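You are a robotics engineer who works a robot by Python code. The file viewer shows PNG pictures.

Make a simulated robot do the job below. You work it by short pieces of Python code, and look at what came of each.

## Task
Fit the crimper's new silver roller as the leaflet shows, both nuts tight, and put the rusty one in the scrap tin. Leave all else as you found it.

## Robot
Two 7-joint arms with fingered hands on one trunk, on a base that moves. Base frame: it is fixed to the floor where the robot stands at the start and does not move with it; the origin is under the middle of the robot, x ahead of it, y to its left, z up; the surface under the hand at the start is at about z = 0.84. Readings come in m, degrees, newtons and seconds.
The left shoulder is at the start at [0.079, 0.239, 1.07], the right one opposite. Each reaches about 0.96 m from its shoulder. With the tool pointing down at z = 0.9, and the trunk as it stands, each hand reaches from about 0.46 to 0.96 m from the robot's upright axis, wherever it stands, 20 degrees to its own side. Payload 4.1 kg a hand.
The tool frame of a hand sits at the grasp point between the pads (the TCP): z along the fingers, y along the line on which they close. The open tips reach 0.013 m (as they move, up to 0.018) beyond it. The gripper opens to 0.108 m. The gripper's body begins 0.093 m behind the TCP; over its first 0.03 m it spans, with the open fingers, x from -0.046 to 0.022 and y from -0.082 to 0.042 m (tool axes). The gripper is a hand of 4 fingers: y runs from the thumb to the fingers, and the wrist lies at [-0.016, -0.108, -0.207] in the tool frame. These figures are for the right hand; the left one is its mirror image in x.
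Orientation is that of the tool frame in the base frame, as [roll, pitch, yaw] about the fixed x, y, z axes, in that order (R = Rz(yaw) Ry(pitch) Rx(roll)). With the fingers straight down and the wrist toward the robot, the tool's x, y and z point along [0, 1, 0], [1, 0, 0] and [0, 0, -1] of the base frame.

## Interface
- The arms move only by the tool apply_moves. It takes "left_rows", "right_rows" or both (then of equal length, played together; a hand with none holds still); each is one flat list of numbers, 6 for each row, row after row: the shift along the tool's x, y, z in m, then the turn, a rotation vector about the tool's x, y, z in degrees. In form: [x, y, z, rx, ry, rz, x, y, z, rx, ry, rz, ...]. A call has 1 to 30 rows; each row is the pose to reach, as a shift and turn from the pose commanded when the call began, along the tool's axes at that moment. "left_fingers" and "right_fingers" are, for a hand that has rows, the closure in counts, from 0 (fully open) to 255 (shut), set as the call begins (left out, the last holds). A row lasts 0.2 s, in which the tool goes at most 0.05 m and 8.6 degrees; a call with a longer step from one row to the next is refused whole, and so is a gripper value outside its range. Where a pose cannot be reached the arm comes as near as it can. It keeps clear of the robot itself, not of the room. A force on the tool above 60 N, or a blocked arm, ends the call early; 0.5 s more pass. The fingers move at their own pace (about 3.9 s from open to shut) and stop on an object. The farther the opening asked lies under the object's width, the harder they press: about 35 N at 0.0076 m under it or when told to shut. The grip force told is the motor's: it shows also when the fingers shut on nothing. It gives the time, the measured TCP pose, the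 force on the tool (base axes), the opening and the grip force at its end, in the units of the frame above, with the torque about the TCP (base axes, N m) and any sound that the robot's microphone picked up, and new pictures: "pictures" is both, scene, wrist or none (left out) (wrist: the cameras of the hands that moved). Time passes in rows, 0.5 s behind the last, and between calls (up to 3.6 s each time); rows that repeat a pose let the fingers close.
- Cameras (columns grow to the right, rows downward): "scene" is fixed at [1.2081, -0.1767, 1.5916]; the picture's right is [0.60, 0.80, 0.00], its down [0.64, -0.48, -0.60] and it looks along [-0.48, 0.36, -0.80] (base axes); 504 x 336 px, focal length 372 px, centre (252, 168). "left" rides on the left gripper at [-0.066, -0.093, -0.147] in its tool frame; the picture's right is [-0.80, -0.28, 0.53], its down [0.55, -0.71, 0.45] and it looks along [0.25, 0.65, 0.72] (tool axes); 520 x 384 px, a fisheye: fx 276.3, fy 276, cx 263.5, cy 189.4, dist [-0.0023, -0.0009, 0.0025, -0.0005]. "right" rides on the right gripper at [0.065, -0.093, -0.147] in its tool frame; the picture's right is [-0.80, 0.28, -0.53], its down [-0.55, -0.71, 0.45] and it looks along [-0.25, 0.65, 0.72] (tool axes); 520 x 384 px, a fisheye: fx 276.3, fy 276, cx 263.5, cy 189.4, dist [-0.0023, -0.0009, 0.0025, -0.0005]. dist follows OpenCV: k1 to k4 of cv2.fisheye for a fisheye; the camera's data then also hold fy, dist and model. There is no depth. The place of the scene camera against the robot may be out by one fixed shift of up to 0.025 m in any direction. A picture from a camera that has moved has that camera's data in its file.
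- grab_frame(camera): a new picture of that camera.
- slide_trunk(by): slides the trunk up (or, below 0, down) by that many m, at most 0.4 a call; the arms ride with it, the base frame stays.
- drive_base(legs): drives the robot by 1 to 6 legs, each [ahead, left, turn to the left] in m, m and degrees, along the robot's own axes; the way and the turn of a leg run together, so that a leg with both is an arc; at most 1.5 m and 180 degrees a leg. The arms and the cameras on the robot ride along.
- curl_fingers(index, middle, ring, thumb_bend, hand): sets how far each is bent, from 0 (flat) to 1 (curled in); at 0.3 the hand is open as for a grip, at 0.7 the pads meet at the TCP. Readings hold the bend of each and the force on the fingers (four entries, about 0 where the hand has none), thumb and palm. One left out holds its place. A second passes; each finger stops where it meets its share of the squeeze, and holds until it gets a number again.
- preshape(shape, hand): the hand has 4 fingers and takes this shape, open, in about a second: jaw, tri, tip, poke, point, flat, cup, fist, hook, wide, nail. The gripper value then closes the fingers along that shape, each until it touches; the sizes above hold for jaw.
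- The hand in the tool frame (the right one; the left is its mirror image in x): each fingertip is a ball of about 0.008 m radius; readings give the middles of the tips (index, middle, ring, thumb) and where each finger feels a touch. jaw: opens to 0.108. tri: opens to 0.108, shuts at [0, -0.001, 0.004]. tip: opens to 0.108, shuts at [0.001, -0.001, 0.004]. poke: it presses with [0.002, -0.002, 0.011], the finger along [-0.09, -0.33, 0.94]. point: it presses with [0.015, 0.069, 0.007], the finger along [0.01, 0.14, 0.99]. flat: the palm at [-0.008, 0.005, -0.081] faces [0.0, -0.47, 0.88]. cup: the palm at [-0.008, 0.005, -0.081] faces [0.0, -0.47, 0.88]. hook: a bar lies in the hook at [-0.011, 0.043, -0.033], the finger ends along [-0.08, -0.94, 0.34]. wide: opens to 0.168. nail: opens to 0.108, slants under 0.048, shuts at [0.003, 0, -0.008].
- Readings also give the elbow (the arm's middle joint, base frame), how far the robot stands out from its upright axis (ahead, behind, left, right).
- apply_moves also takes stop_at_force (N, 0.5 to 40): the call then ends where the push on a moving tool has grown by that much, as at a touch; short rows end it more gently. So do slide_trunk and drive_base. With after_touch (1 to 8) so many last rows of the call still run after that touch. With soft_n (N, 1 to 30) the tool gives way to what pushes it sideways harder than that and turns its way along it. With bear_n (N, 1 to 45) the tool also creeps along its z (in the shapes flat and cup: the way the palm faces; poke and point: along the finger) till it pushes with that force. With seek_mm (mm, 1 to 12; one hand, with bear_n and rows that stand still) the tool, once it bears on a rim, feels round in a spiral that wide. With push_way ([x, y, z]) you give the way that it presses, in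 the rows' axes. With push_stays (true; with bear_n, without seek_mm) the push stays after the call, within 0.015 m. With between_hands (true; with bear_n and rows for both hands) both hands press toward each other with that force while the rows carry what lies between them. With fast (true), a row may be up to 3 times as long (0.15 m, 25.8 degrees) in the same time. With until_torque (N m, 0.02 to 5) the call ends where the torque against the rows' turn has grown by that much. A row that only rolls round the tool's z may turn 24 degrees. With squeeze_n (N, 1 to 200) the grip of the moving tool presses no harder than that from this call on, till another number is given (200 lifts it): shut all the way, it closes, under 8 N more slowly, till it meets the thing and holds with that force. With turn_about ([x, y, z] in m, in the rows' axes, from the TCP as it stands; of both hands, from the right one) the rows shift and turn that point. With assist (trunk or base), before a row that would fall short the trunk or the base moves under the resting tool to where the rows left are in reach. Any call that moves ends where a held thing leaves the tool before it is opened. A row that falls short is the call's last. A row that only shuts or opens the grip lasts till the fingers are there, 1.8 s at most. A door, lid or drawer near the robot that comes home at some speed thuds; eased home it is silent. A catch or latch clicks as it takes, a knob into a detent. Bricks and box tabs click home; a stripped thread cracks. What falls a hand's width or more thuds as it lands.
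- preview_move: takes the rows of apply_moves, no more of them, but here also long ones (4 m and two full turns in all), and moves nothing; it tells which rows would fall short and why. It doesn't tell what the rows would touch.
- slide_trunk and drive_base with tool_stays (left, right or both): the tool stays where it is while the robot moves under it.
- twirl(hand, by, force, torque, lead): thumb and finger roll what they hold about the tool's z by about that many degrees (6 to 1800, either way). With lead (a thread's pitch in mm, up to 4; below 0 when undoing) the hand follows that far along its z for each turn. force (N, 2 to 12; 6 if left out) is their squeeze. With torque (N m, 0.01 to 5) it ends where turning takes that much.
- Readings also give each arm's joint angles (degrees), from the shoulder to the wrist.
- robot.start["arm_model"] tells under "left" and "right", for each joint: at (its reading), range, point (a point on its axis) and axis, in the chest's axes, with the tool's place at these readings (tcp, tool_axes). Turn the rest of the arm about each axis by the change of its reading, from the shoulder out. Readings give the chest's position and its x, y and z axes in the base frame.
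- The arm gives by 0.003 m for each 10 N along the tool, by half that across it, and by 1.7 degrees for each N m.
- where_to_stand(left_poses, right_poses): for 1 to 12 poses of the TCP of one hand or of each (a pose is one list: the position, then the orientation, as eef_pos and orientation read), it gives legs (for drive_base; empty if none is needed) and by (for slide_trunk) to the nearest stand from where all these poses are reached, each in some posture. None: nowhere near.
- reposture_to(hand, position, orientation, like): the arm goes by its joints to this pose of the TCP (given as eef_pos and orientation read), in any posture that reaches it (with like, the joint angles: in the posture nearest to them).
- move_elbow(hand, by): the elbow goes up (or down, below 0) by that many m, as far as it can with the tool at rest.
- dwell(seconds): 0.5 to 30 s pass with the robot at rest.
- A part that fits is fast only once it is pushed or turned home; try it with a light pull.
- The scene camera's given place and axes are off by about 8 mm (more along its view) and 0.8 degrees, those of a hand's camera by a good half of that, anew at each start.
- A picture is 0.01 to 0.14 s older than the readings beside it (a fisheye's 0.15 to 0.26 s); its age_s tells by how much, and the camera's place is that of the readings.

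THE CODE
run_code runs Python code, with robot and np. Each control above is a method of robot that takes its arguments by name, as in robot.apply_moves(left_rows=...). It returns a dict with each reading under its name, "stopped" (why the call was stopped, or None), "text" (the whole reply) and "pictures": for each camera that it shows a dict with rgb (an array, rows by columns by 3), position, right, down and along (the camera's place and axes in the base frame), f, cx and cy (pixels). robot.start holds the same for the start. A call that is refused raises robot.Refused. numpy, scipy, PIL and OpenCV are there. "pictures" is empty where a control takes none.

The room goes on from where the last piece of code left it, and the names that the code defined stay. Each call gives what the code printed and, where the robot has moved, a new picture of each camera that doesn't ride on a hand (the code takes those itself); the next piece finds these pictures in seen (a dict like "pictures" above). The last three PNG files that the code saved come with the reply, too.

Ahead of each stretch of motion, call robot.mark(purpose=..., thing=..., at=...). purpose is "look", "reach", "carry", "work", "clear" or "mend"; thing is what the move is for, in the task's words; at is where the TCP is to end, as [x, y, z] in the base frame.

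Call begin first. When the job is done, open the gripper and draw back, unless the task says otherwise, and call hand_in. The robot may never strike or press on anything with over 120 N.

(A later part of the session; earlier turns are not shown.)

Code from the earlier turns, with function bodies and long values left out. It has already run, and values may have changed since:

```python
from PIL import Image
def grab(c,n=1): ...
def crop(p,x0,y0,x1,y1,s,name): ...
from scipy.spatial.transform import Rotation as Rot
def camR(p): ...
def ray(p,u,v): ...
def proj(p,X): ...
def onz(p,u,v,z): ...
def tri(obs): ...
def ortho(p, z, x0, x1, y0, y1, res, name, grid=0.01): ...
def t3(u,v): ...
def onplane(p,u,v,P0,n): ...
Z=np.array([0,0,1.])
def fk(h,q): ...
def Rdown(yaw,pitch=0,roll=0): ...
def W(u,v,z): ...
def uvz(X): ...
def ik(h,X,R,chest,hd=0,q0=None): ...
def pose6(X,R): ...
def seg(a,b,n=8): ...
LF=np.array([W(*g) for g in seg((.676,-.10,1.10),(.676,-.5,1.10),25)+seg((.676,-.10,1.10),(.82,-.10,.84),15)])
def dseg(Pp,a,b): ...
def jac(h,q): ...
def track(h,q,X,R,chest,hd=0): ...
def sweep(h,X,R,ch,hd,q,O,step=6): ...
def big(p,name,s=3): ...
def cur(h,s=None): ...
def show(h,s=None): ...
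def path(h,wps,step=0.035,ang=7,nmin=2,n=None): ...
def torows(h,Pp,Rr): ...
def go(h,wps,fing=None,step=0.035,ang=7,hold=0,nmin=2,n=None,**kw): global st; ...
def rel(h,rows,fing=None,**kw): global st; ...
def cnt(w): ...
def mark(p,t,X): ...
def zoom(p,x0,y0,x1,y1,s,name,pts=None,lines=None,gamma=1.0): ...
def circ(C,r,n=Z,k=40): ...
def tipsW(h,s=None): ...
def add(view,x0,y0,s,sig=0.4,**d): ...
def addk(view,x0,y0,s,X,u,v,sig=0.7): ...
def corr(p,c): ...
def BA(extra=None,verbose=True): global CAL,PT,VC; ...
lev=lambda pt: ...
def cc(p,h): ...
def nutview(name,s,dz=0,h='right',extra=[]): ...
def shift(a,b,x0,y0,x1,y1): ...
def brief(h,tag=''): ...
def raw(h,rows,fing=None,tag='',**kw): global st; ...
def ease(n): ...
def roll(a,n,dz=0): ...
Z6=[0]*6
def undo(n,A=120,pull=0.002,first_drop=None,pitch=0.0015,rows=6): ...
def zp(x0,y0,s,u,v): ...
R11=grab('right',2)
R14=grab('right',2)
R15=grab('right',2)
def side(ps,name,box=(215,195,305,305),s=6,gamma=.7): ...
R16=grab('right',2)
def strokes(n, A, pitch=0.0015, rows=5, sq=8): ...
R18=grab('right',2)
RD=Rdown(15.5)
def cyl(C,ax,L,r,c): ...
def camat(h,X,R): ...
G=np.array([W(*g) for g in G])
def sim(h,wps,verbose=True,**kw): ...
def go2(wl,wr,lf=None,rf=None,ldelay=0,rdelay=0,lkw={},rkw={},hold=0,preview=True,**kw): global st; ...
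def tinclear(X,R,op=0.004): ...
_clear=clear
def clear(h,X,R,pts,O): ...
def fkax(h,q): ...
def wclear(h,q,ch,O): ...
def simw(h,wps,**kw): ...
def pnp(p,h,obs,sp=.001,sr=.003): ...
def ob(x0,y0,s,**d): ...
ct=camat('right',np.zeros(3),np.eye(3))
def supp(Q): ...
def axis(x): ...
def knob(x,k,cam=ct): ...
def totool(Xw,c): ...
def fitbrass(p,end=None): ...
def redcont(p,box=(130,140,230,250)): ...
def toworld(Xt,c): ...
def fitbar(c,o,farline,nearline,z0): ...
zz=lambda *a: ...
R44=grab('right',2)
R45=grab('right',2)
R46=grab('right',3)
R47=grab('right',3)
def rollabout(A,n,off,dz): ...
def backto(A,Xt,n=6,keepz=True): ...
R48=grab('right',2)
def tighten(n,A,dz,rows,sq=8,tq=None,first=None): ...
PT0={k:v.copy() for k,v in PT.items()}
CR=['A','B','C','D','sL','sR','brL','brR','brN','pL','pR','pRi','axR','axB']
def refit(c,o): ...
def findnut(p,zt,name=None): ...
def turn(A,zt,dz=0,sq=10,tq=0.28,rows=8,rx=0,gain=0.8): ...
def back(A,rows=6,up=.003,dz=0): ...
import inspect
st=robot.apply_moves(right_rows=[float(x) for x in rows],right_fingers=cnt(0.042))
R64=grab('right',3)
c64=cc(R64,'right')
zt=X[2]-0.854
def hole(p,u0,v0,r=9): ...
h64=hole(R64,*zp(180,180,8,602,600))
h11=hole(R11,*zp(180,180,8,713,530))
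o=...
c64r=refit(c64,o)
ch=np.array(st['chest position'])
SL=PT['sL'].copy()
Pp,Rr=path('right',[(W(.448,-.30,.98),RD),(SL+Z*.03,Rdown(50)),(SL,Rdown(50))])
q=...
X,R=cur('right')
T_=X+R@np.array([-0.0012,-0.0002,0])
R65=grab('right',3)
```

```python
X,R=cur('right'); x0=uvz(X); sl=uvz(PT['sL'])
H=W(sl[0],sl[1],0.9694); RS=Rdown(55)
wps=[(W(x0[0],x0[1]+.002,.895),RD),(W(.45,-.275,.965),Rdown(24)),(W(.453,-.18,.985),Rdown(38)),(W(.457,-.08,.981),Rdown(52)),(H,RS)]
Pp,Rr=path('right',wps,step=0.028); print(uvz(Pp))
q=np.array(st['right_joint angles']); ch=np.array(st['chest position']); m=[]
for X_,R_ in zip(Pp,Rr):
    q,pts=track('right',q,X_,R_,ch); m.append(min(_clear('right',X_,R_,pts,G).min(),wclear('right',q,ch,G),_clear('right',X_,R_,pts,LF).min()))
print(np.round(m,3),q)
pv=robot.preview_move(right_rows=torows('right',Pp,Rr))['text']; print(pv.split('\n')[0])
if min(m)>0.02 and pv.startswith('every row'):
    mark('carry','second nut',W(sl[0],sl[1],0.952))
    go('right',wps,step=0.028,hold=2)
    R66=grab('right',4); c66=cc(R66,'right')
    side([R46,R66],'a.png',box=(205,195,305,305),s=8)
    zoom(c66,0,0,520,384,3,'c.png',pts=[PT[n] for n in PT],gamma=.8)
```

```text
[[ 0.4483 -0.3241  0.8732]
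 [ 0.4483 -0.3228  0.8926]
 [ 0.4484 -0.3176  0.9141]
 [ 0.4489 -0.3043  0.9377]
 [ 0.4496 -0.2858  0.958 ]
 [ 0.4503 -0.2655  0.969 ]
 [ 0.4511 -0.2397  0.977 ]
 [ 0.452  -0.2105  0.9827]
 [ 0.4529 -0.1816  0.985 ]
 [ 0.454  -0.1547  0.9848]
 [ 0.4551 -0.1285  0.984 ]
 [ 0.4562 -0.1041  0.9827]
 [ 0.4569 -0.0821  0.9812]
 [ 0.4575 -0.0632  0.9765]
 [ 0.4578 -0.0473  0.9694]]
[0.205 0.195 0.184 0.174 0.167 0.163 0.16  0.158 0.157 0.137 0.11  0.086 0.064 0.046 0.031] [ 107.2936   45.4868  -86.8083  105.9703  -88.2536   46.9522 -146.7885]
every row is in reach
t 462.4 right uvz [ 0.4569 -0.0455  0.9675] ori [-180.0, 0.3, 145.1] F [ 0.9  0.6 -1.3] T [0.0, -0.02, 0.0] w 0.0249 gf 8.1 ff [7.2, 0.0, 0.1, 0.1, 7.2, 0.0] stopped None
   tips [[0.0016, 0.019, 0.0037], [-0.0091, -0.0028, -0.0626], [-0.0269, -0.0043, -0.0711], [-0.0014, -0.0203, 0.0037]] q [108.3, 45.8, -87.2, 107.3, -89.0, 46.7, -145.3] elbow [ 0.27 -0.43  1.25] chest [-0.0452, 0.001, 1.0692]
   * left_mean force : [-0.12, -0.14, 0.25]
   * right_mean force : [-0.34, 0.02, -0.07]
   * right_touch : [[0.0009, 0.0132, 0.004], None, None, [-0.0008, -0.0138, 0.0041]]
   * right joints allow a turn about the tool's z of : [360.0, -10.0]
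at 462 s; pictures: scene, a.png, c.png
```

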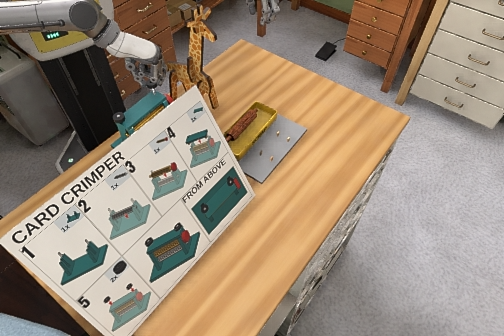

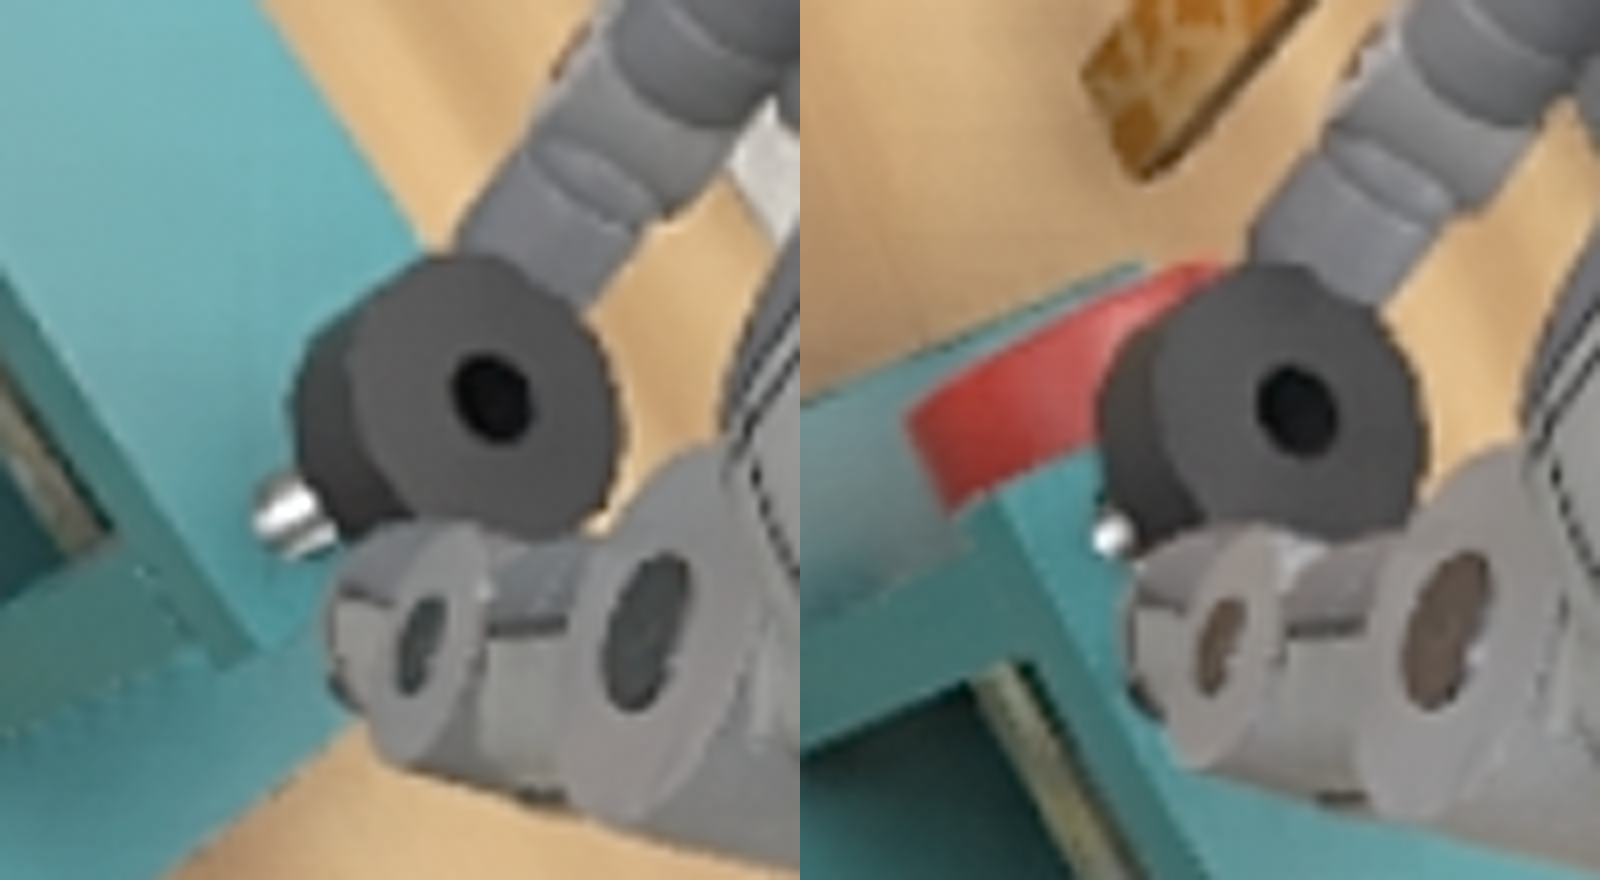

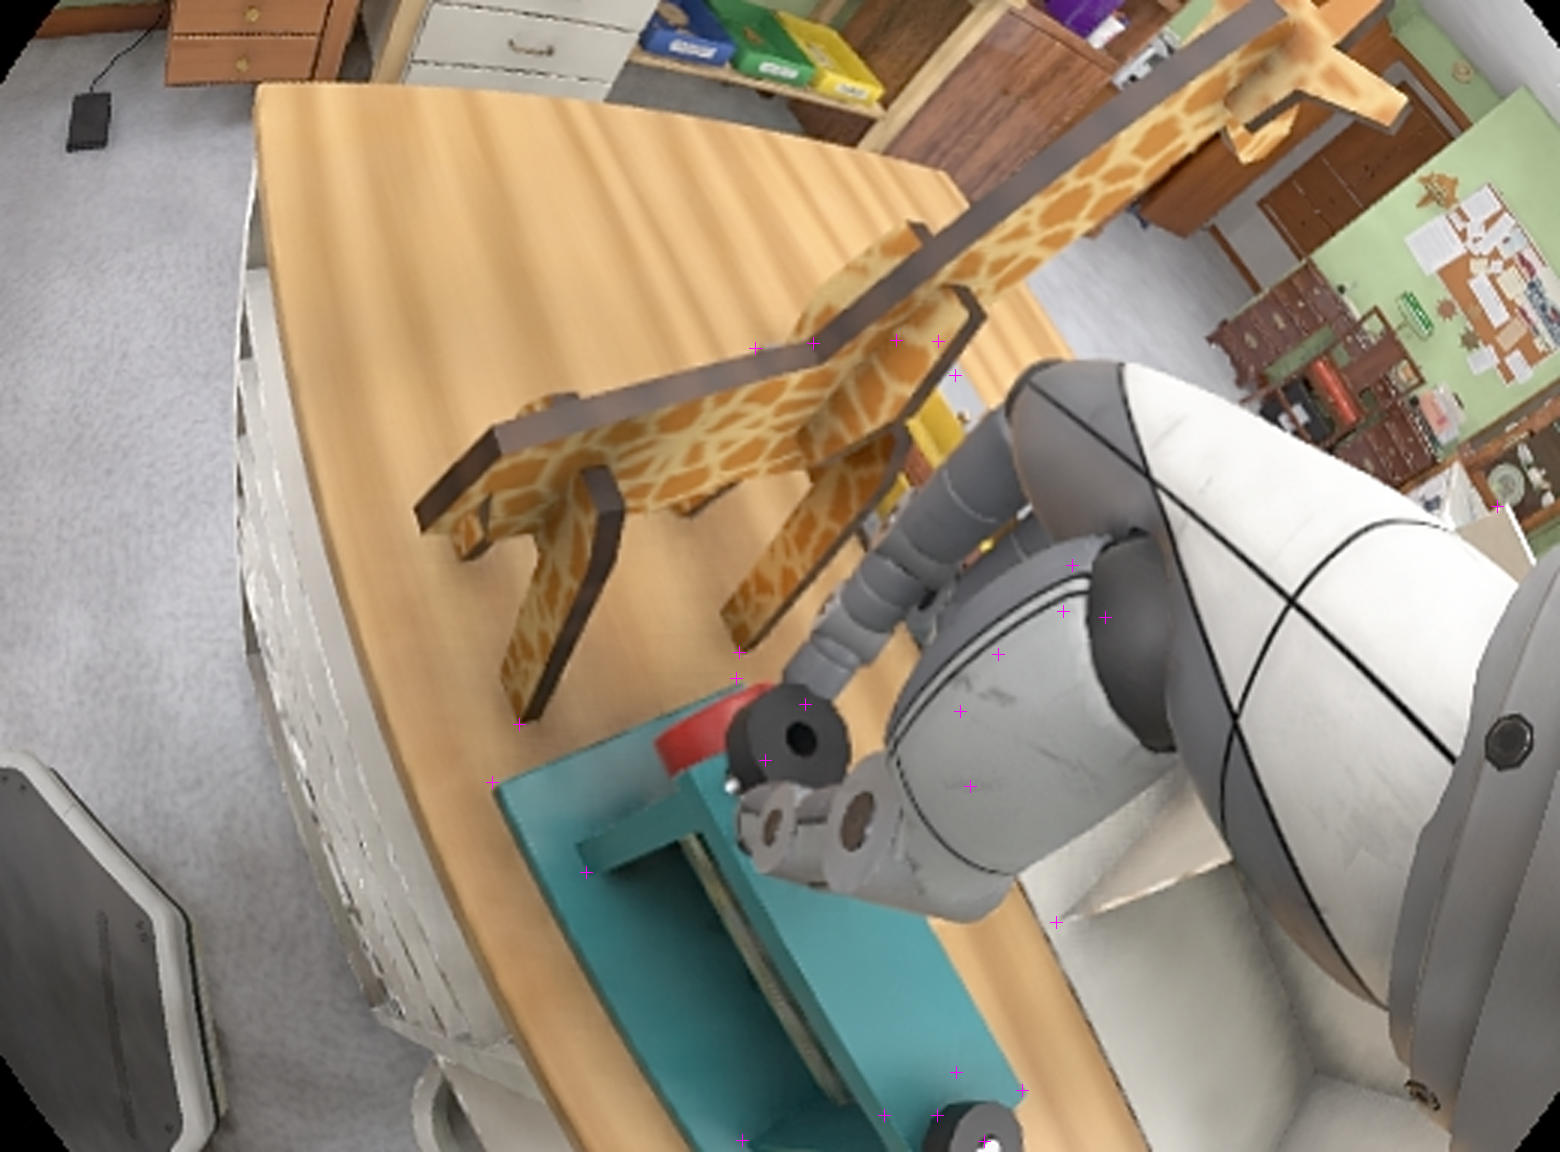

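```python
c16=cc(R16,'right'); c18=cc(R18,'right')
zoom(c66,150,200,300,320,10,'a.png',gamma=.8,lines=[circ(np.r_[PT['sL'][:2],.932],.003),circ(PT['sL'],.003)])
zoom(c16,150,200,300,320,10,'b.png',gamma=.8,lines=[circ(np.r_[PT0['sL'][:2],.932],.003),circ(PT0['sL'],.003)])
zoom(c18,150,200,300,320,10,'c.png',gamma=.8)
```

```text
at 462 s; pictures: a.png, b.png, c.png
```

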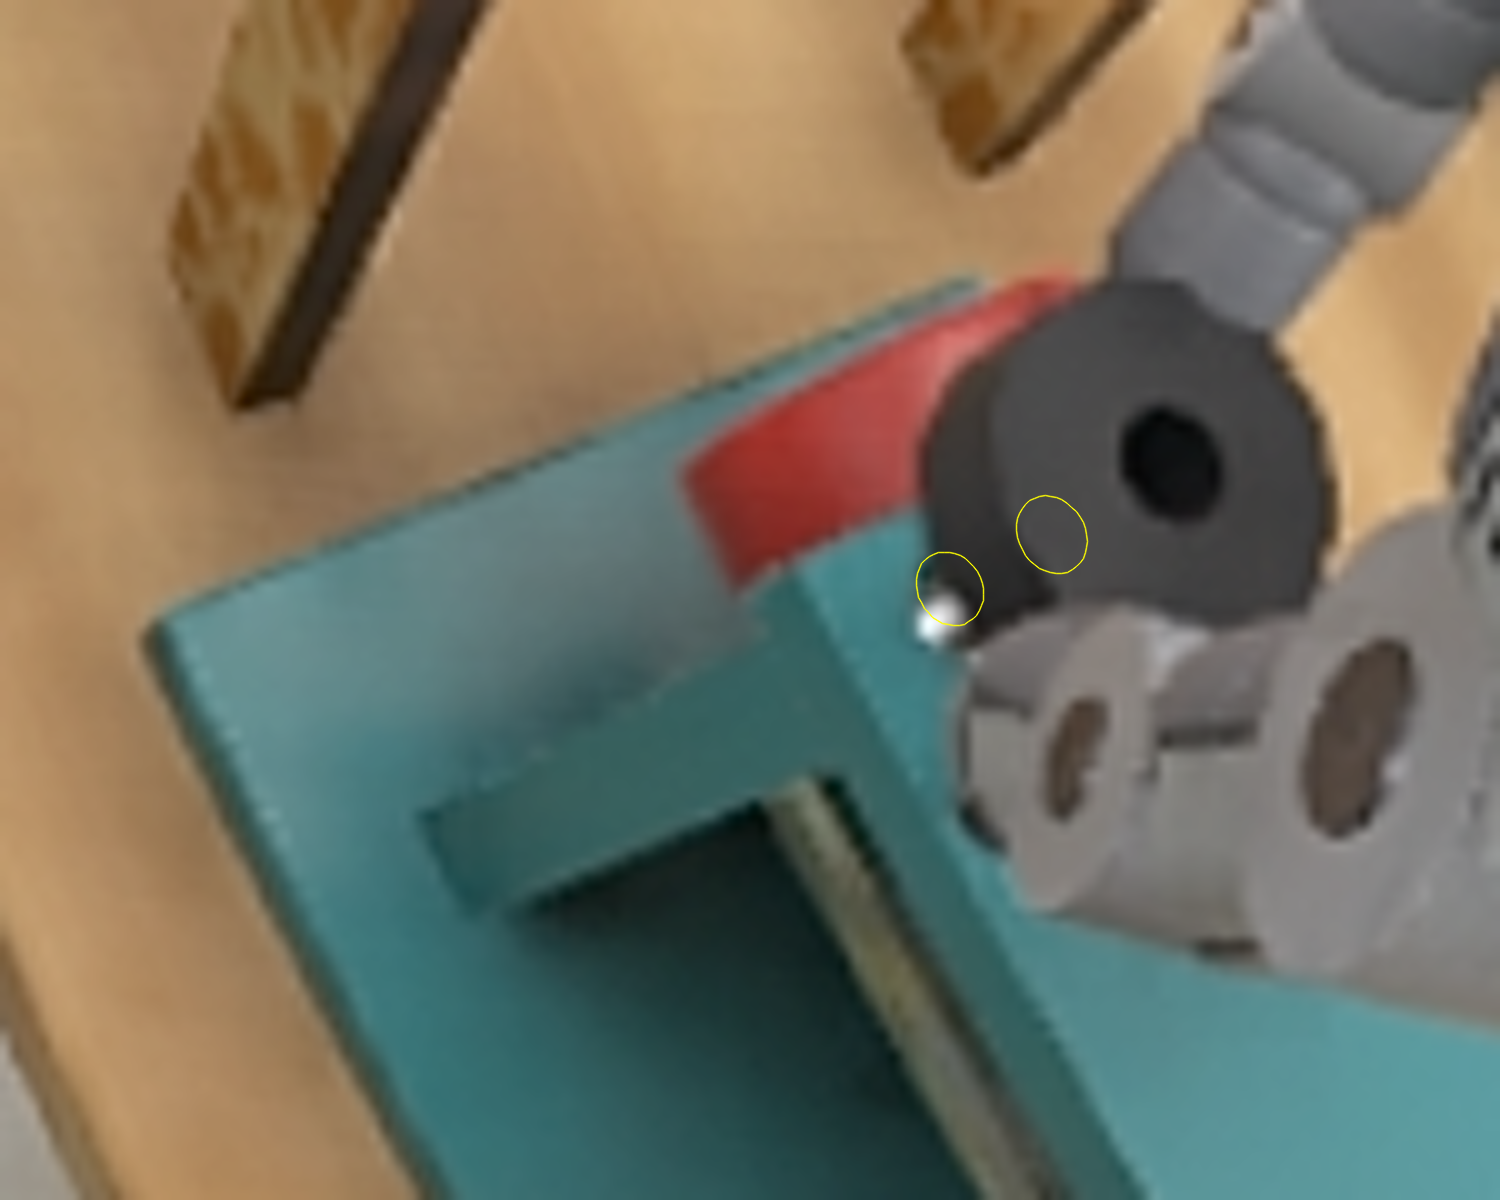

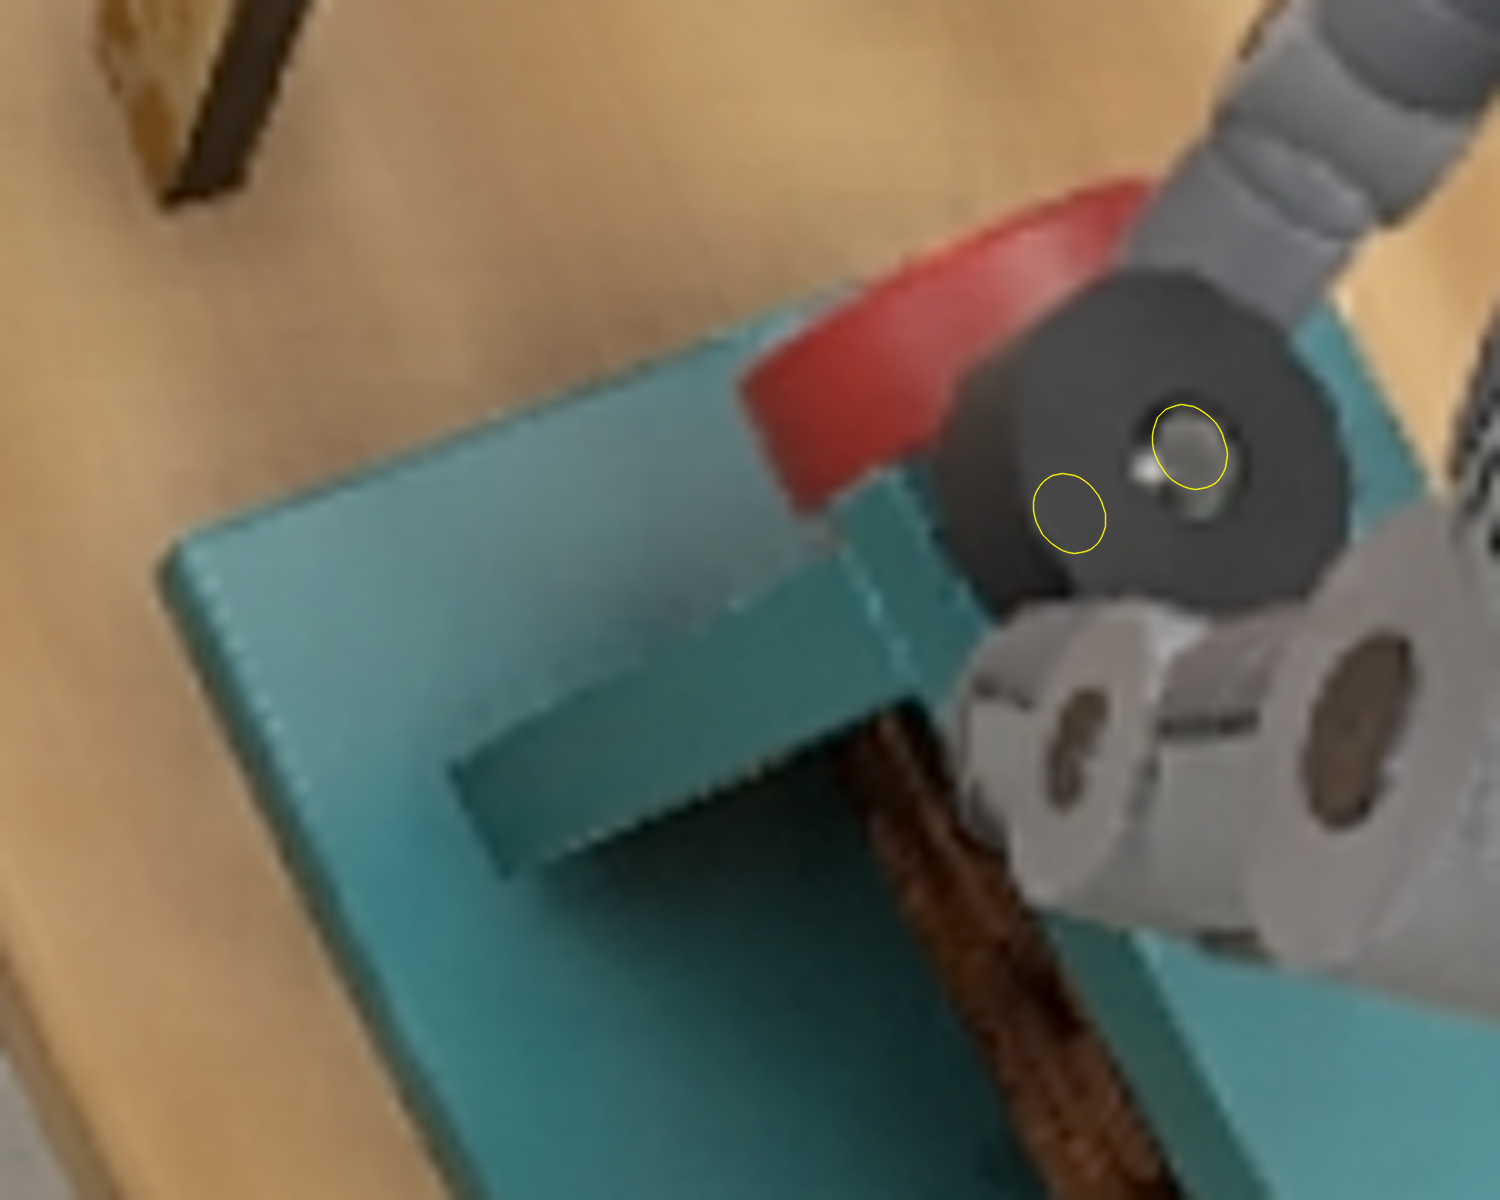

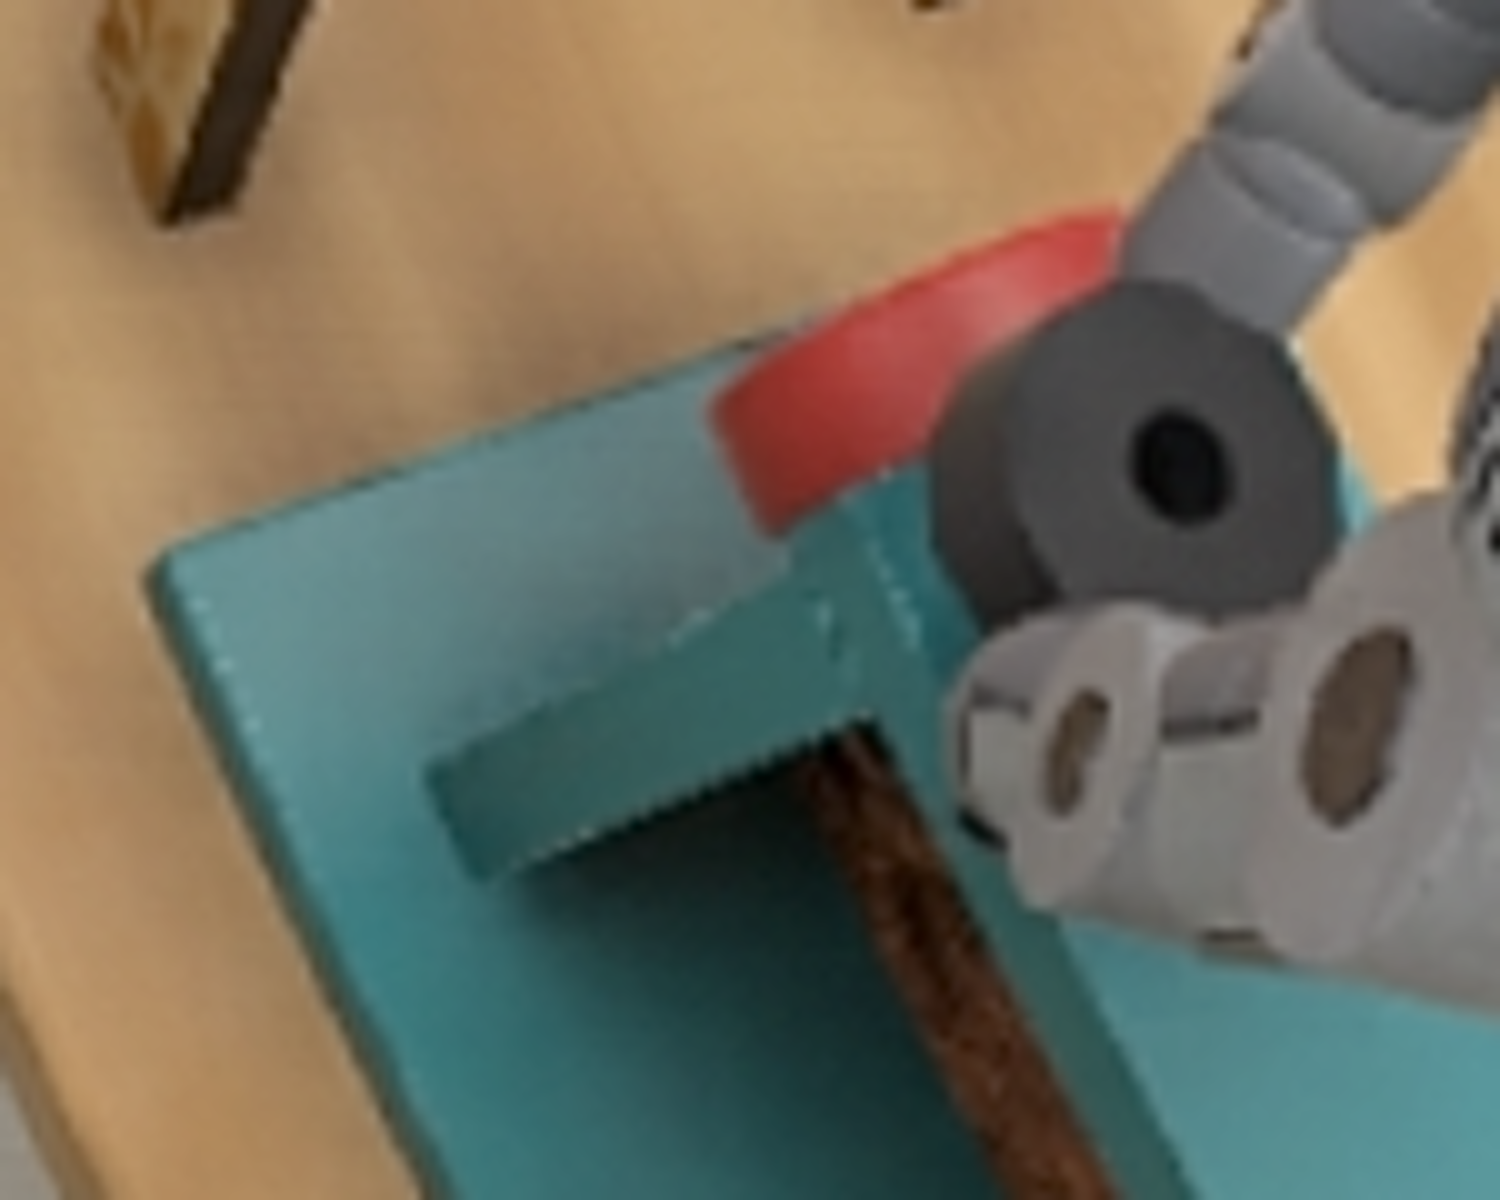

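```python
F={'D':(.8493,(160,622),(180,545),(163,557)),'p1':(.850,(418,815),(447,765),(425,770)),'p2':(.850,(475,915),(505,876),(481,880)),'bar':(.932,(792,565),(893,470),(850,497)),'und':(.924,(840,772),(915,697),(868,712)),'g2':(.8385,(235,412),(165,212),(165,228))}
z_=lambda uv:zp(150,200,10,*uv)
for n,(z,a,b,c_) in F.items():
    A_=onz(c66,*z_(a),z);B_=onz(c16,*z_(b),z);C_=onz(c18,*z_(c_),z); print(n,uvz(A_),uvz(A_-B_),uvz(A_-C_))
n16=onz(c16,*z_((1190,457)),.9462); 
h66=hole(R66,*z_((1172,462))); X,R=cur('right')
n66=onz(c66,*h66,X[2]-0.001); print('nut16',uvz(n16),'nut66',uvz(n66),totool(n66,c66))
rot=Rot.from_euler('z',3.0,degrees=True)
for n,(z,a,b,c_) in F.items():
    if n=='g2': continue
    s_=onz(c66,*z_(a),z)+rot.apply(n16-onz(c16,*z_(b),z)); print(n,'stud',uvz(s_),'need',uvz(s_-n66))
```

```text
D [ 0.4239 -0.0171  0.8493] [-0.0029  0.0146 -0.    ] [-0.0021  0.0136 -0.    ]
p1 [ 0.4409 -0.0443  0.85  ] [-0.0016  0.0153  0.    ] [-0.0009  0.0145  0.    ]
p2 [ 0.442  -0.0558  0.85  ] [-0.0012  0.0154  0.    ] [-0.0003  0.0148  0.    ]
bar [ 0.4458 -0.0409  0.932 ] [-0.0029  0.0161  0.    ] [-0.003   0.0159  0.    ]
und [ 0.4463 -0.0568  0.924 ] [-0.001   0.0151  0.    ] [-0.0007  0.0146  0.    ]
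g2 [0.4442 0.0031 0.8385] [0.0021 0.0004 0.    ] [ 0.0011 -0.0005  0.    ]
nut16 [ 0.4616 -0.0652  0.9462] nut66 [ 0.4561 -0.0471  0.9665] [-0.0002  0.0003  0.0016]
D stud [ 0.4604 -0.0488  0.9462] need [ 0.0043 -0.0017 -0.0203]
p1 stud [ 0.4603 -0.049   0.9462] need [ 0.0041 -0.0019 -0.0203]
p2 stud [ 0.4601 -0.0489  0.9462] need [ 0.004  -0.0018 -0.0203]
bar stud [ 0.4591 -0.0484  0.9462] need [ 0.003  -0.0013 -0.0203]
und stud [ 0.4603 -0.0494  0.9462] need [ 0.0042 -0.0023 -0.0203]
at 462 s; pictures: none, as the robot has not moved
```

```python
ims=[]
for u_,v_ in [(0.4585,-0.0488),(0.460,-0.0489)]:
    ims.append(zoom(c66,230,240,270,280,20,'tmp_.jpg',gamma=.6,lines=[circ(W(u_,v_,.932),.004)]))
Image.fromarray(np.hstack(ims)).save('a.png')
print(st['text'][-900:])
```

```text
145.1]
right_wrist_force: [0.7, 0.8, -1.3]
right_mean force: [-0.34, 0.02, -0.07]
right_ft_torque: [0.0, -0.02, 0.0]
right_grip_width: 0.0249
right_grasp_force: 8.1
right_shape: tip
right_bend: [0.62, 1.0, 1.0, 0.61]
right_finger forces: [7.2, 0.0, 0.1, 0.1, 7.2, 0.0]
right_fingertips: [[0.0016, 0.019, 0.0037], [-0.0091, -0.0028, -0.0626], [-0.0269, -0.0043, -0.0711], [-0.0014, -0.0203, 0.0037]]
right_touch: [[0.0009, 0.0132, 0.004], -, -, [-0.0008, -0.0138, 0.0041]]
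right_joint angles: [108.3, 45.8, -87.2, 107.3, -89.0, 46.7, -145.3]
right_elbow: [0.3735, -0.3468, 1.2488]
right joints allow a turn about the tool's z of: [360.0, -10.0]
trunk travel left (down, up): [-0.575, 0.365]
robot x, y, heading: [-0.0501, 0.0004, 0.1]
stands out: [0.575, 0.289, 0.681, 0.413]
chest position: [-0.0452, 0.001, 1.0692]
chest axes: [[1.0, -0.0001, -0.0033], [0.0001, 1.0, -0.0013], [0.0033, 0.0013, 1.0]]
at 462 s; pictures: a.png
```

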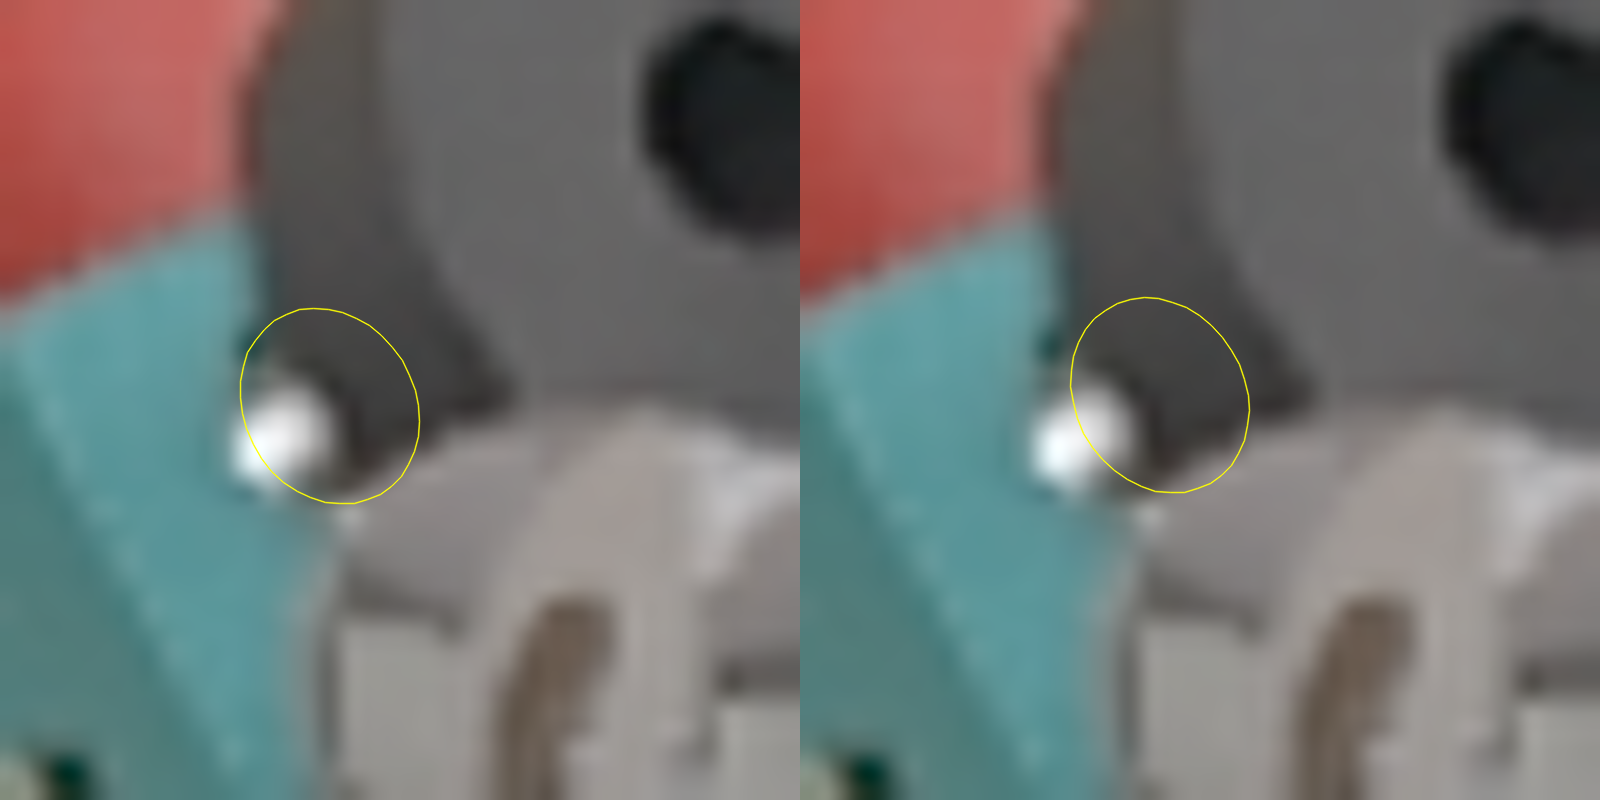

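```python
R67=grab('right',4); c67=cc(R67,'right')
print(uvz(toworld(np.zeros(3),c66)),uvz(toworld(np.zeros(3),c67)))
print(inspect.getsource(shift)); print(shift(R66,R67,(160,240,232,310)))
zoom(c67,150,200,300,320,10,'a.png',gamma=.8,lines=[circ(W(.4585,-.0488,.932),.004)])
```

```text
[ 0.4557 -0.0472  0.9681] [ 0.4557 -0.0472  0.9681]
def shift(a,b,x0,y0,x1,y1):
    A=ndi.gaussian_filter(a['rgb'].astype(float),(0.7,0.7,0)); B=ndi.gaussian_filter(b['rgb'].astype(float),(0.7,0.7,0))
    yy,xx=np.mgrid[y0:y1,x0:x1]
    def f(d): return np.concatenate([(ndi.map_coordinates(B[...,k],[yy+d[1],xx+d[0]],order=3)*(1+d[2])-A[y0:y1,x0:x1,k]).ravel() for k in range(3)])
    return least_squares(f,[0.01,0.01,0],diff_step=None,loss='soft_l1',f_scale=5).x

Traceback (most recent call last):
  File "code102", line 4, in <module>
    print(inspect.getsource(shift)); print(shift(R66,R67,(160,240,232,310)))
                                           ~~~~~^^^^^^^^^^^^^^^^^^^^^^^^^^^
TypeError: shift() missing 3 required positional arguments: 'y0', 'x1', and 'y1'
at 462 s; pictures: none, as the robot has not moved
```

```python
X,R=cur('right')
d=R.T@(W(0.003,-0.0018,0))
mark('carry','second nut',W(0.4587,-0.049,0.952))
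raw('right',[[d[0],d[1],0.002*k] for k in range(1,11)],stop_at_force=3,tag='lower')
R68=grab('right',4); c68=cc(R68,'right'); print(uvz(toworld(np.zeros(3),c68)))
side([R47,R66,R68],'a.png',box=(205,195,305,305))
print(st['right_fingertips'],st['right_ft_torque'])
```

```text
lower t 464.9 [ 0.4608 -0.0487  0.9517] ori [-179.9, 0.3, 145.0] F [-2.6 -0.3  0.4] Tz -0.02 w 0.0257 ff 6.2 8.0 touch [[0.0011, 0.0135, 0.0036], [-0.0016, -0.0152, 0.0038]] stopped in row 10 (right hand): the force on the tool changed by as much as was asked; the commanded pose now lies on the row's line, as far along as the tool got []
[ 0.4597 -0.0499  0.9527]
[[0.0016, 0.019, 0.0037], [-0.0091, -0.0028, -0.0626], [-0.0269, -0.0043, -0.0711], [-0.001, -0.02, 0.0031]] [0.02, 0.03, -0.02]
at 465 s; pictures: scene, a.png
```

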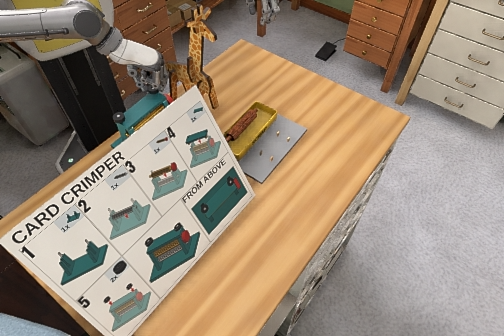

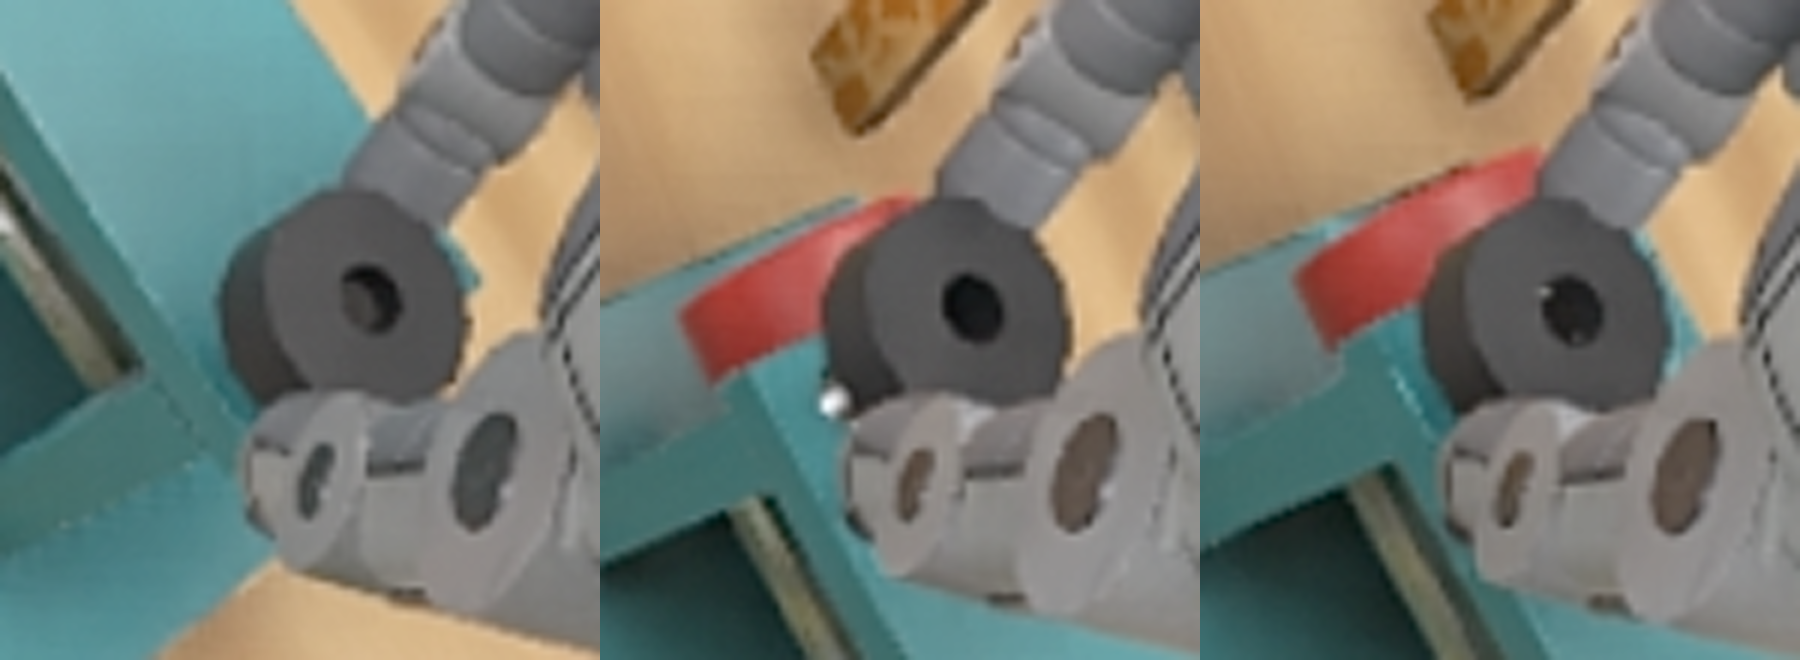

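```python
X,R=cur('right')
d=R.T@(W(-0.0007,0,0))
mark('work','second nut',W(0.459,-0.0495,0.9465))
rr=rollabout(90,8,[0,-0.0005,0],0.0012)
rr=[[r_[0]+d[0],r_[1]+d[1],r_[2]+0.0003]+list(r_[3:]) for r_ in rr]
raw('right',rr,until_torque=0.25,tag='first')
tot=90
R69=grab('right',4); c69=cc(R69,'right'); print(uvz(toworld(np.zeros(3),c69)),st['right_joint angles'],st['right_elbow'])
side([R48,R68,R69],'a.png',box=(205,195,305,305))
zoom(c69,0,0,520,384,3,'b.png',pts=[PT[n] for n in PT],gamma=.8)
s=grab('scene',4); zoom(s,100,0,240,140,9,'c.png')
print(findnut(R69,0.001))
```

```text
first t 466.9 [ 0.4593 -0.0475  0.9511] ori [179.6, -0.2, 55.1] F [-1.   1.6  2.8] Tz -0.01 w 0.0241 ff 5.5 7.7 touch [[-0.0004, 0.0118, 0.0043], [-0.0021, -0.015, 0.0029]]  []
[ 0.459  -0.0493  0.9517] [121.7, 23.8, -95.0, 96.5, -89.1, 90.4, -52.0] [0.3666, -0.1813, 1.2928]
(array([-0.0004, -0.0004]), np.float64(12.1))
at 467 s; pictures: scene, a.png, b.png, c.png
```

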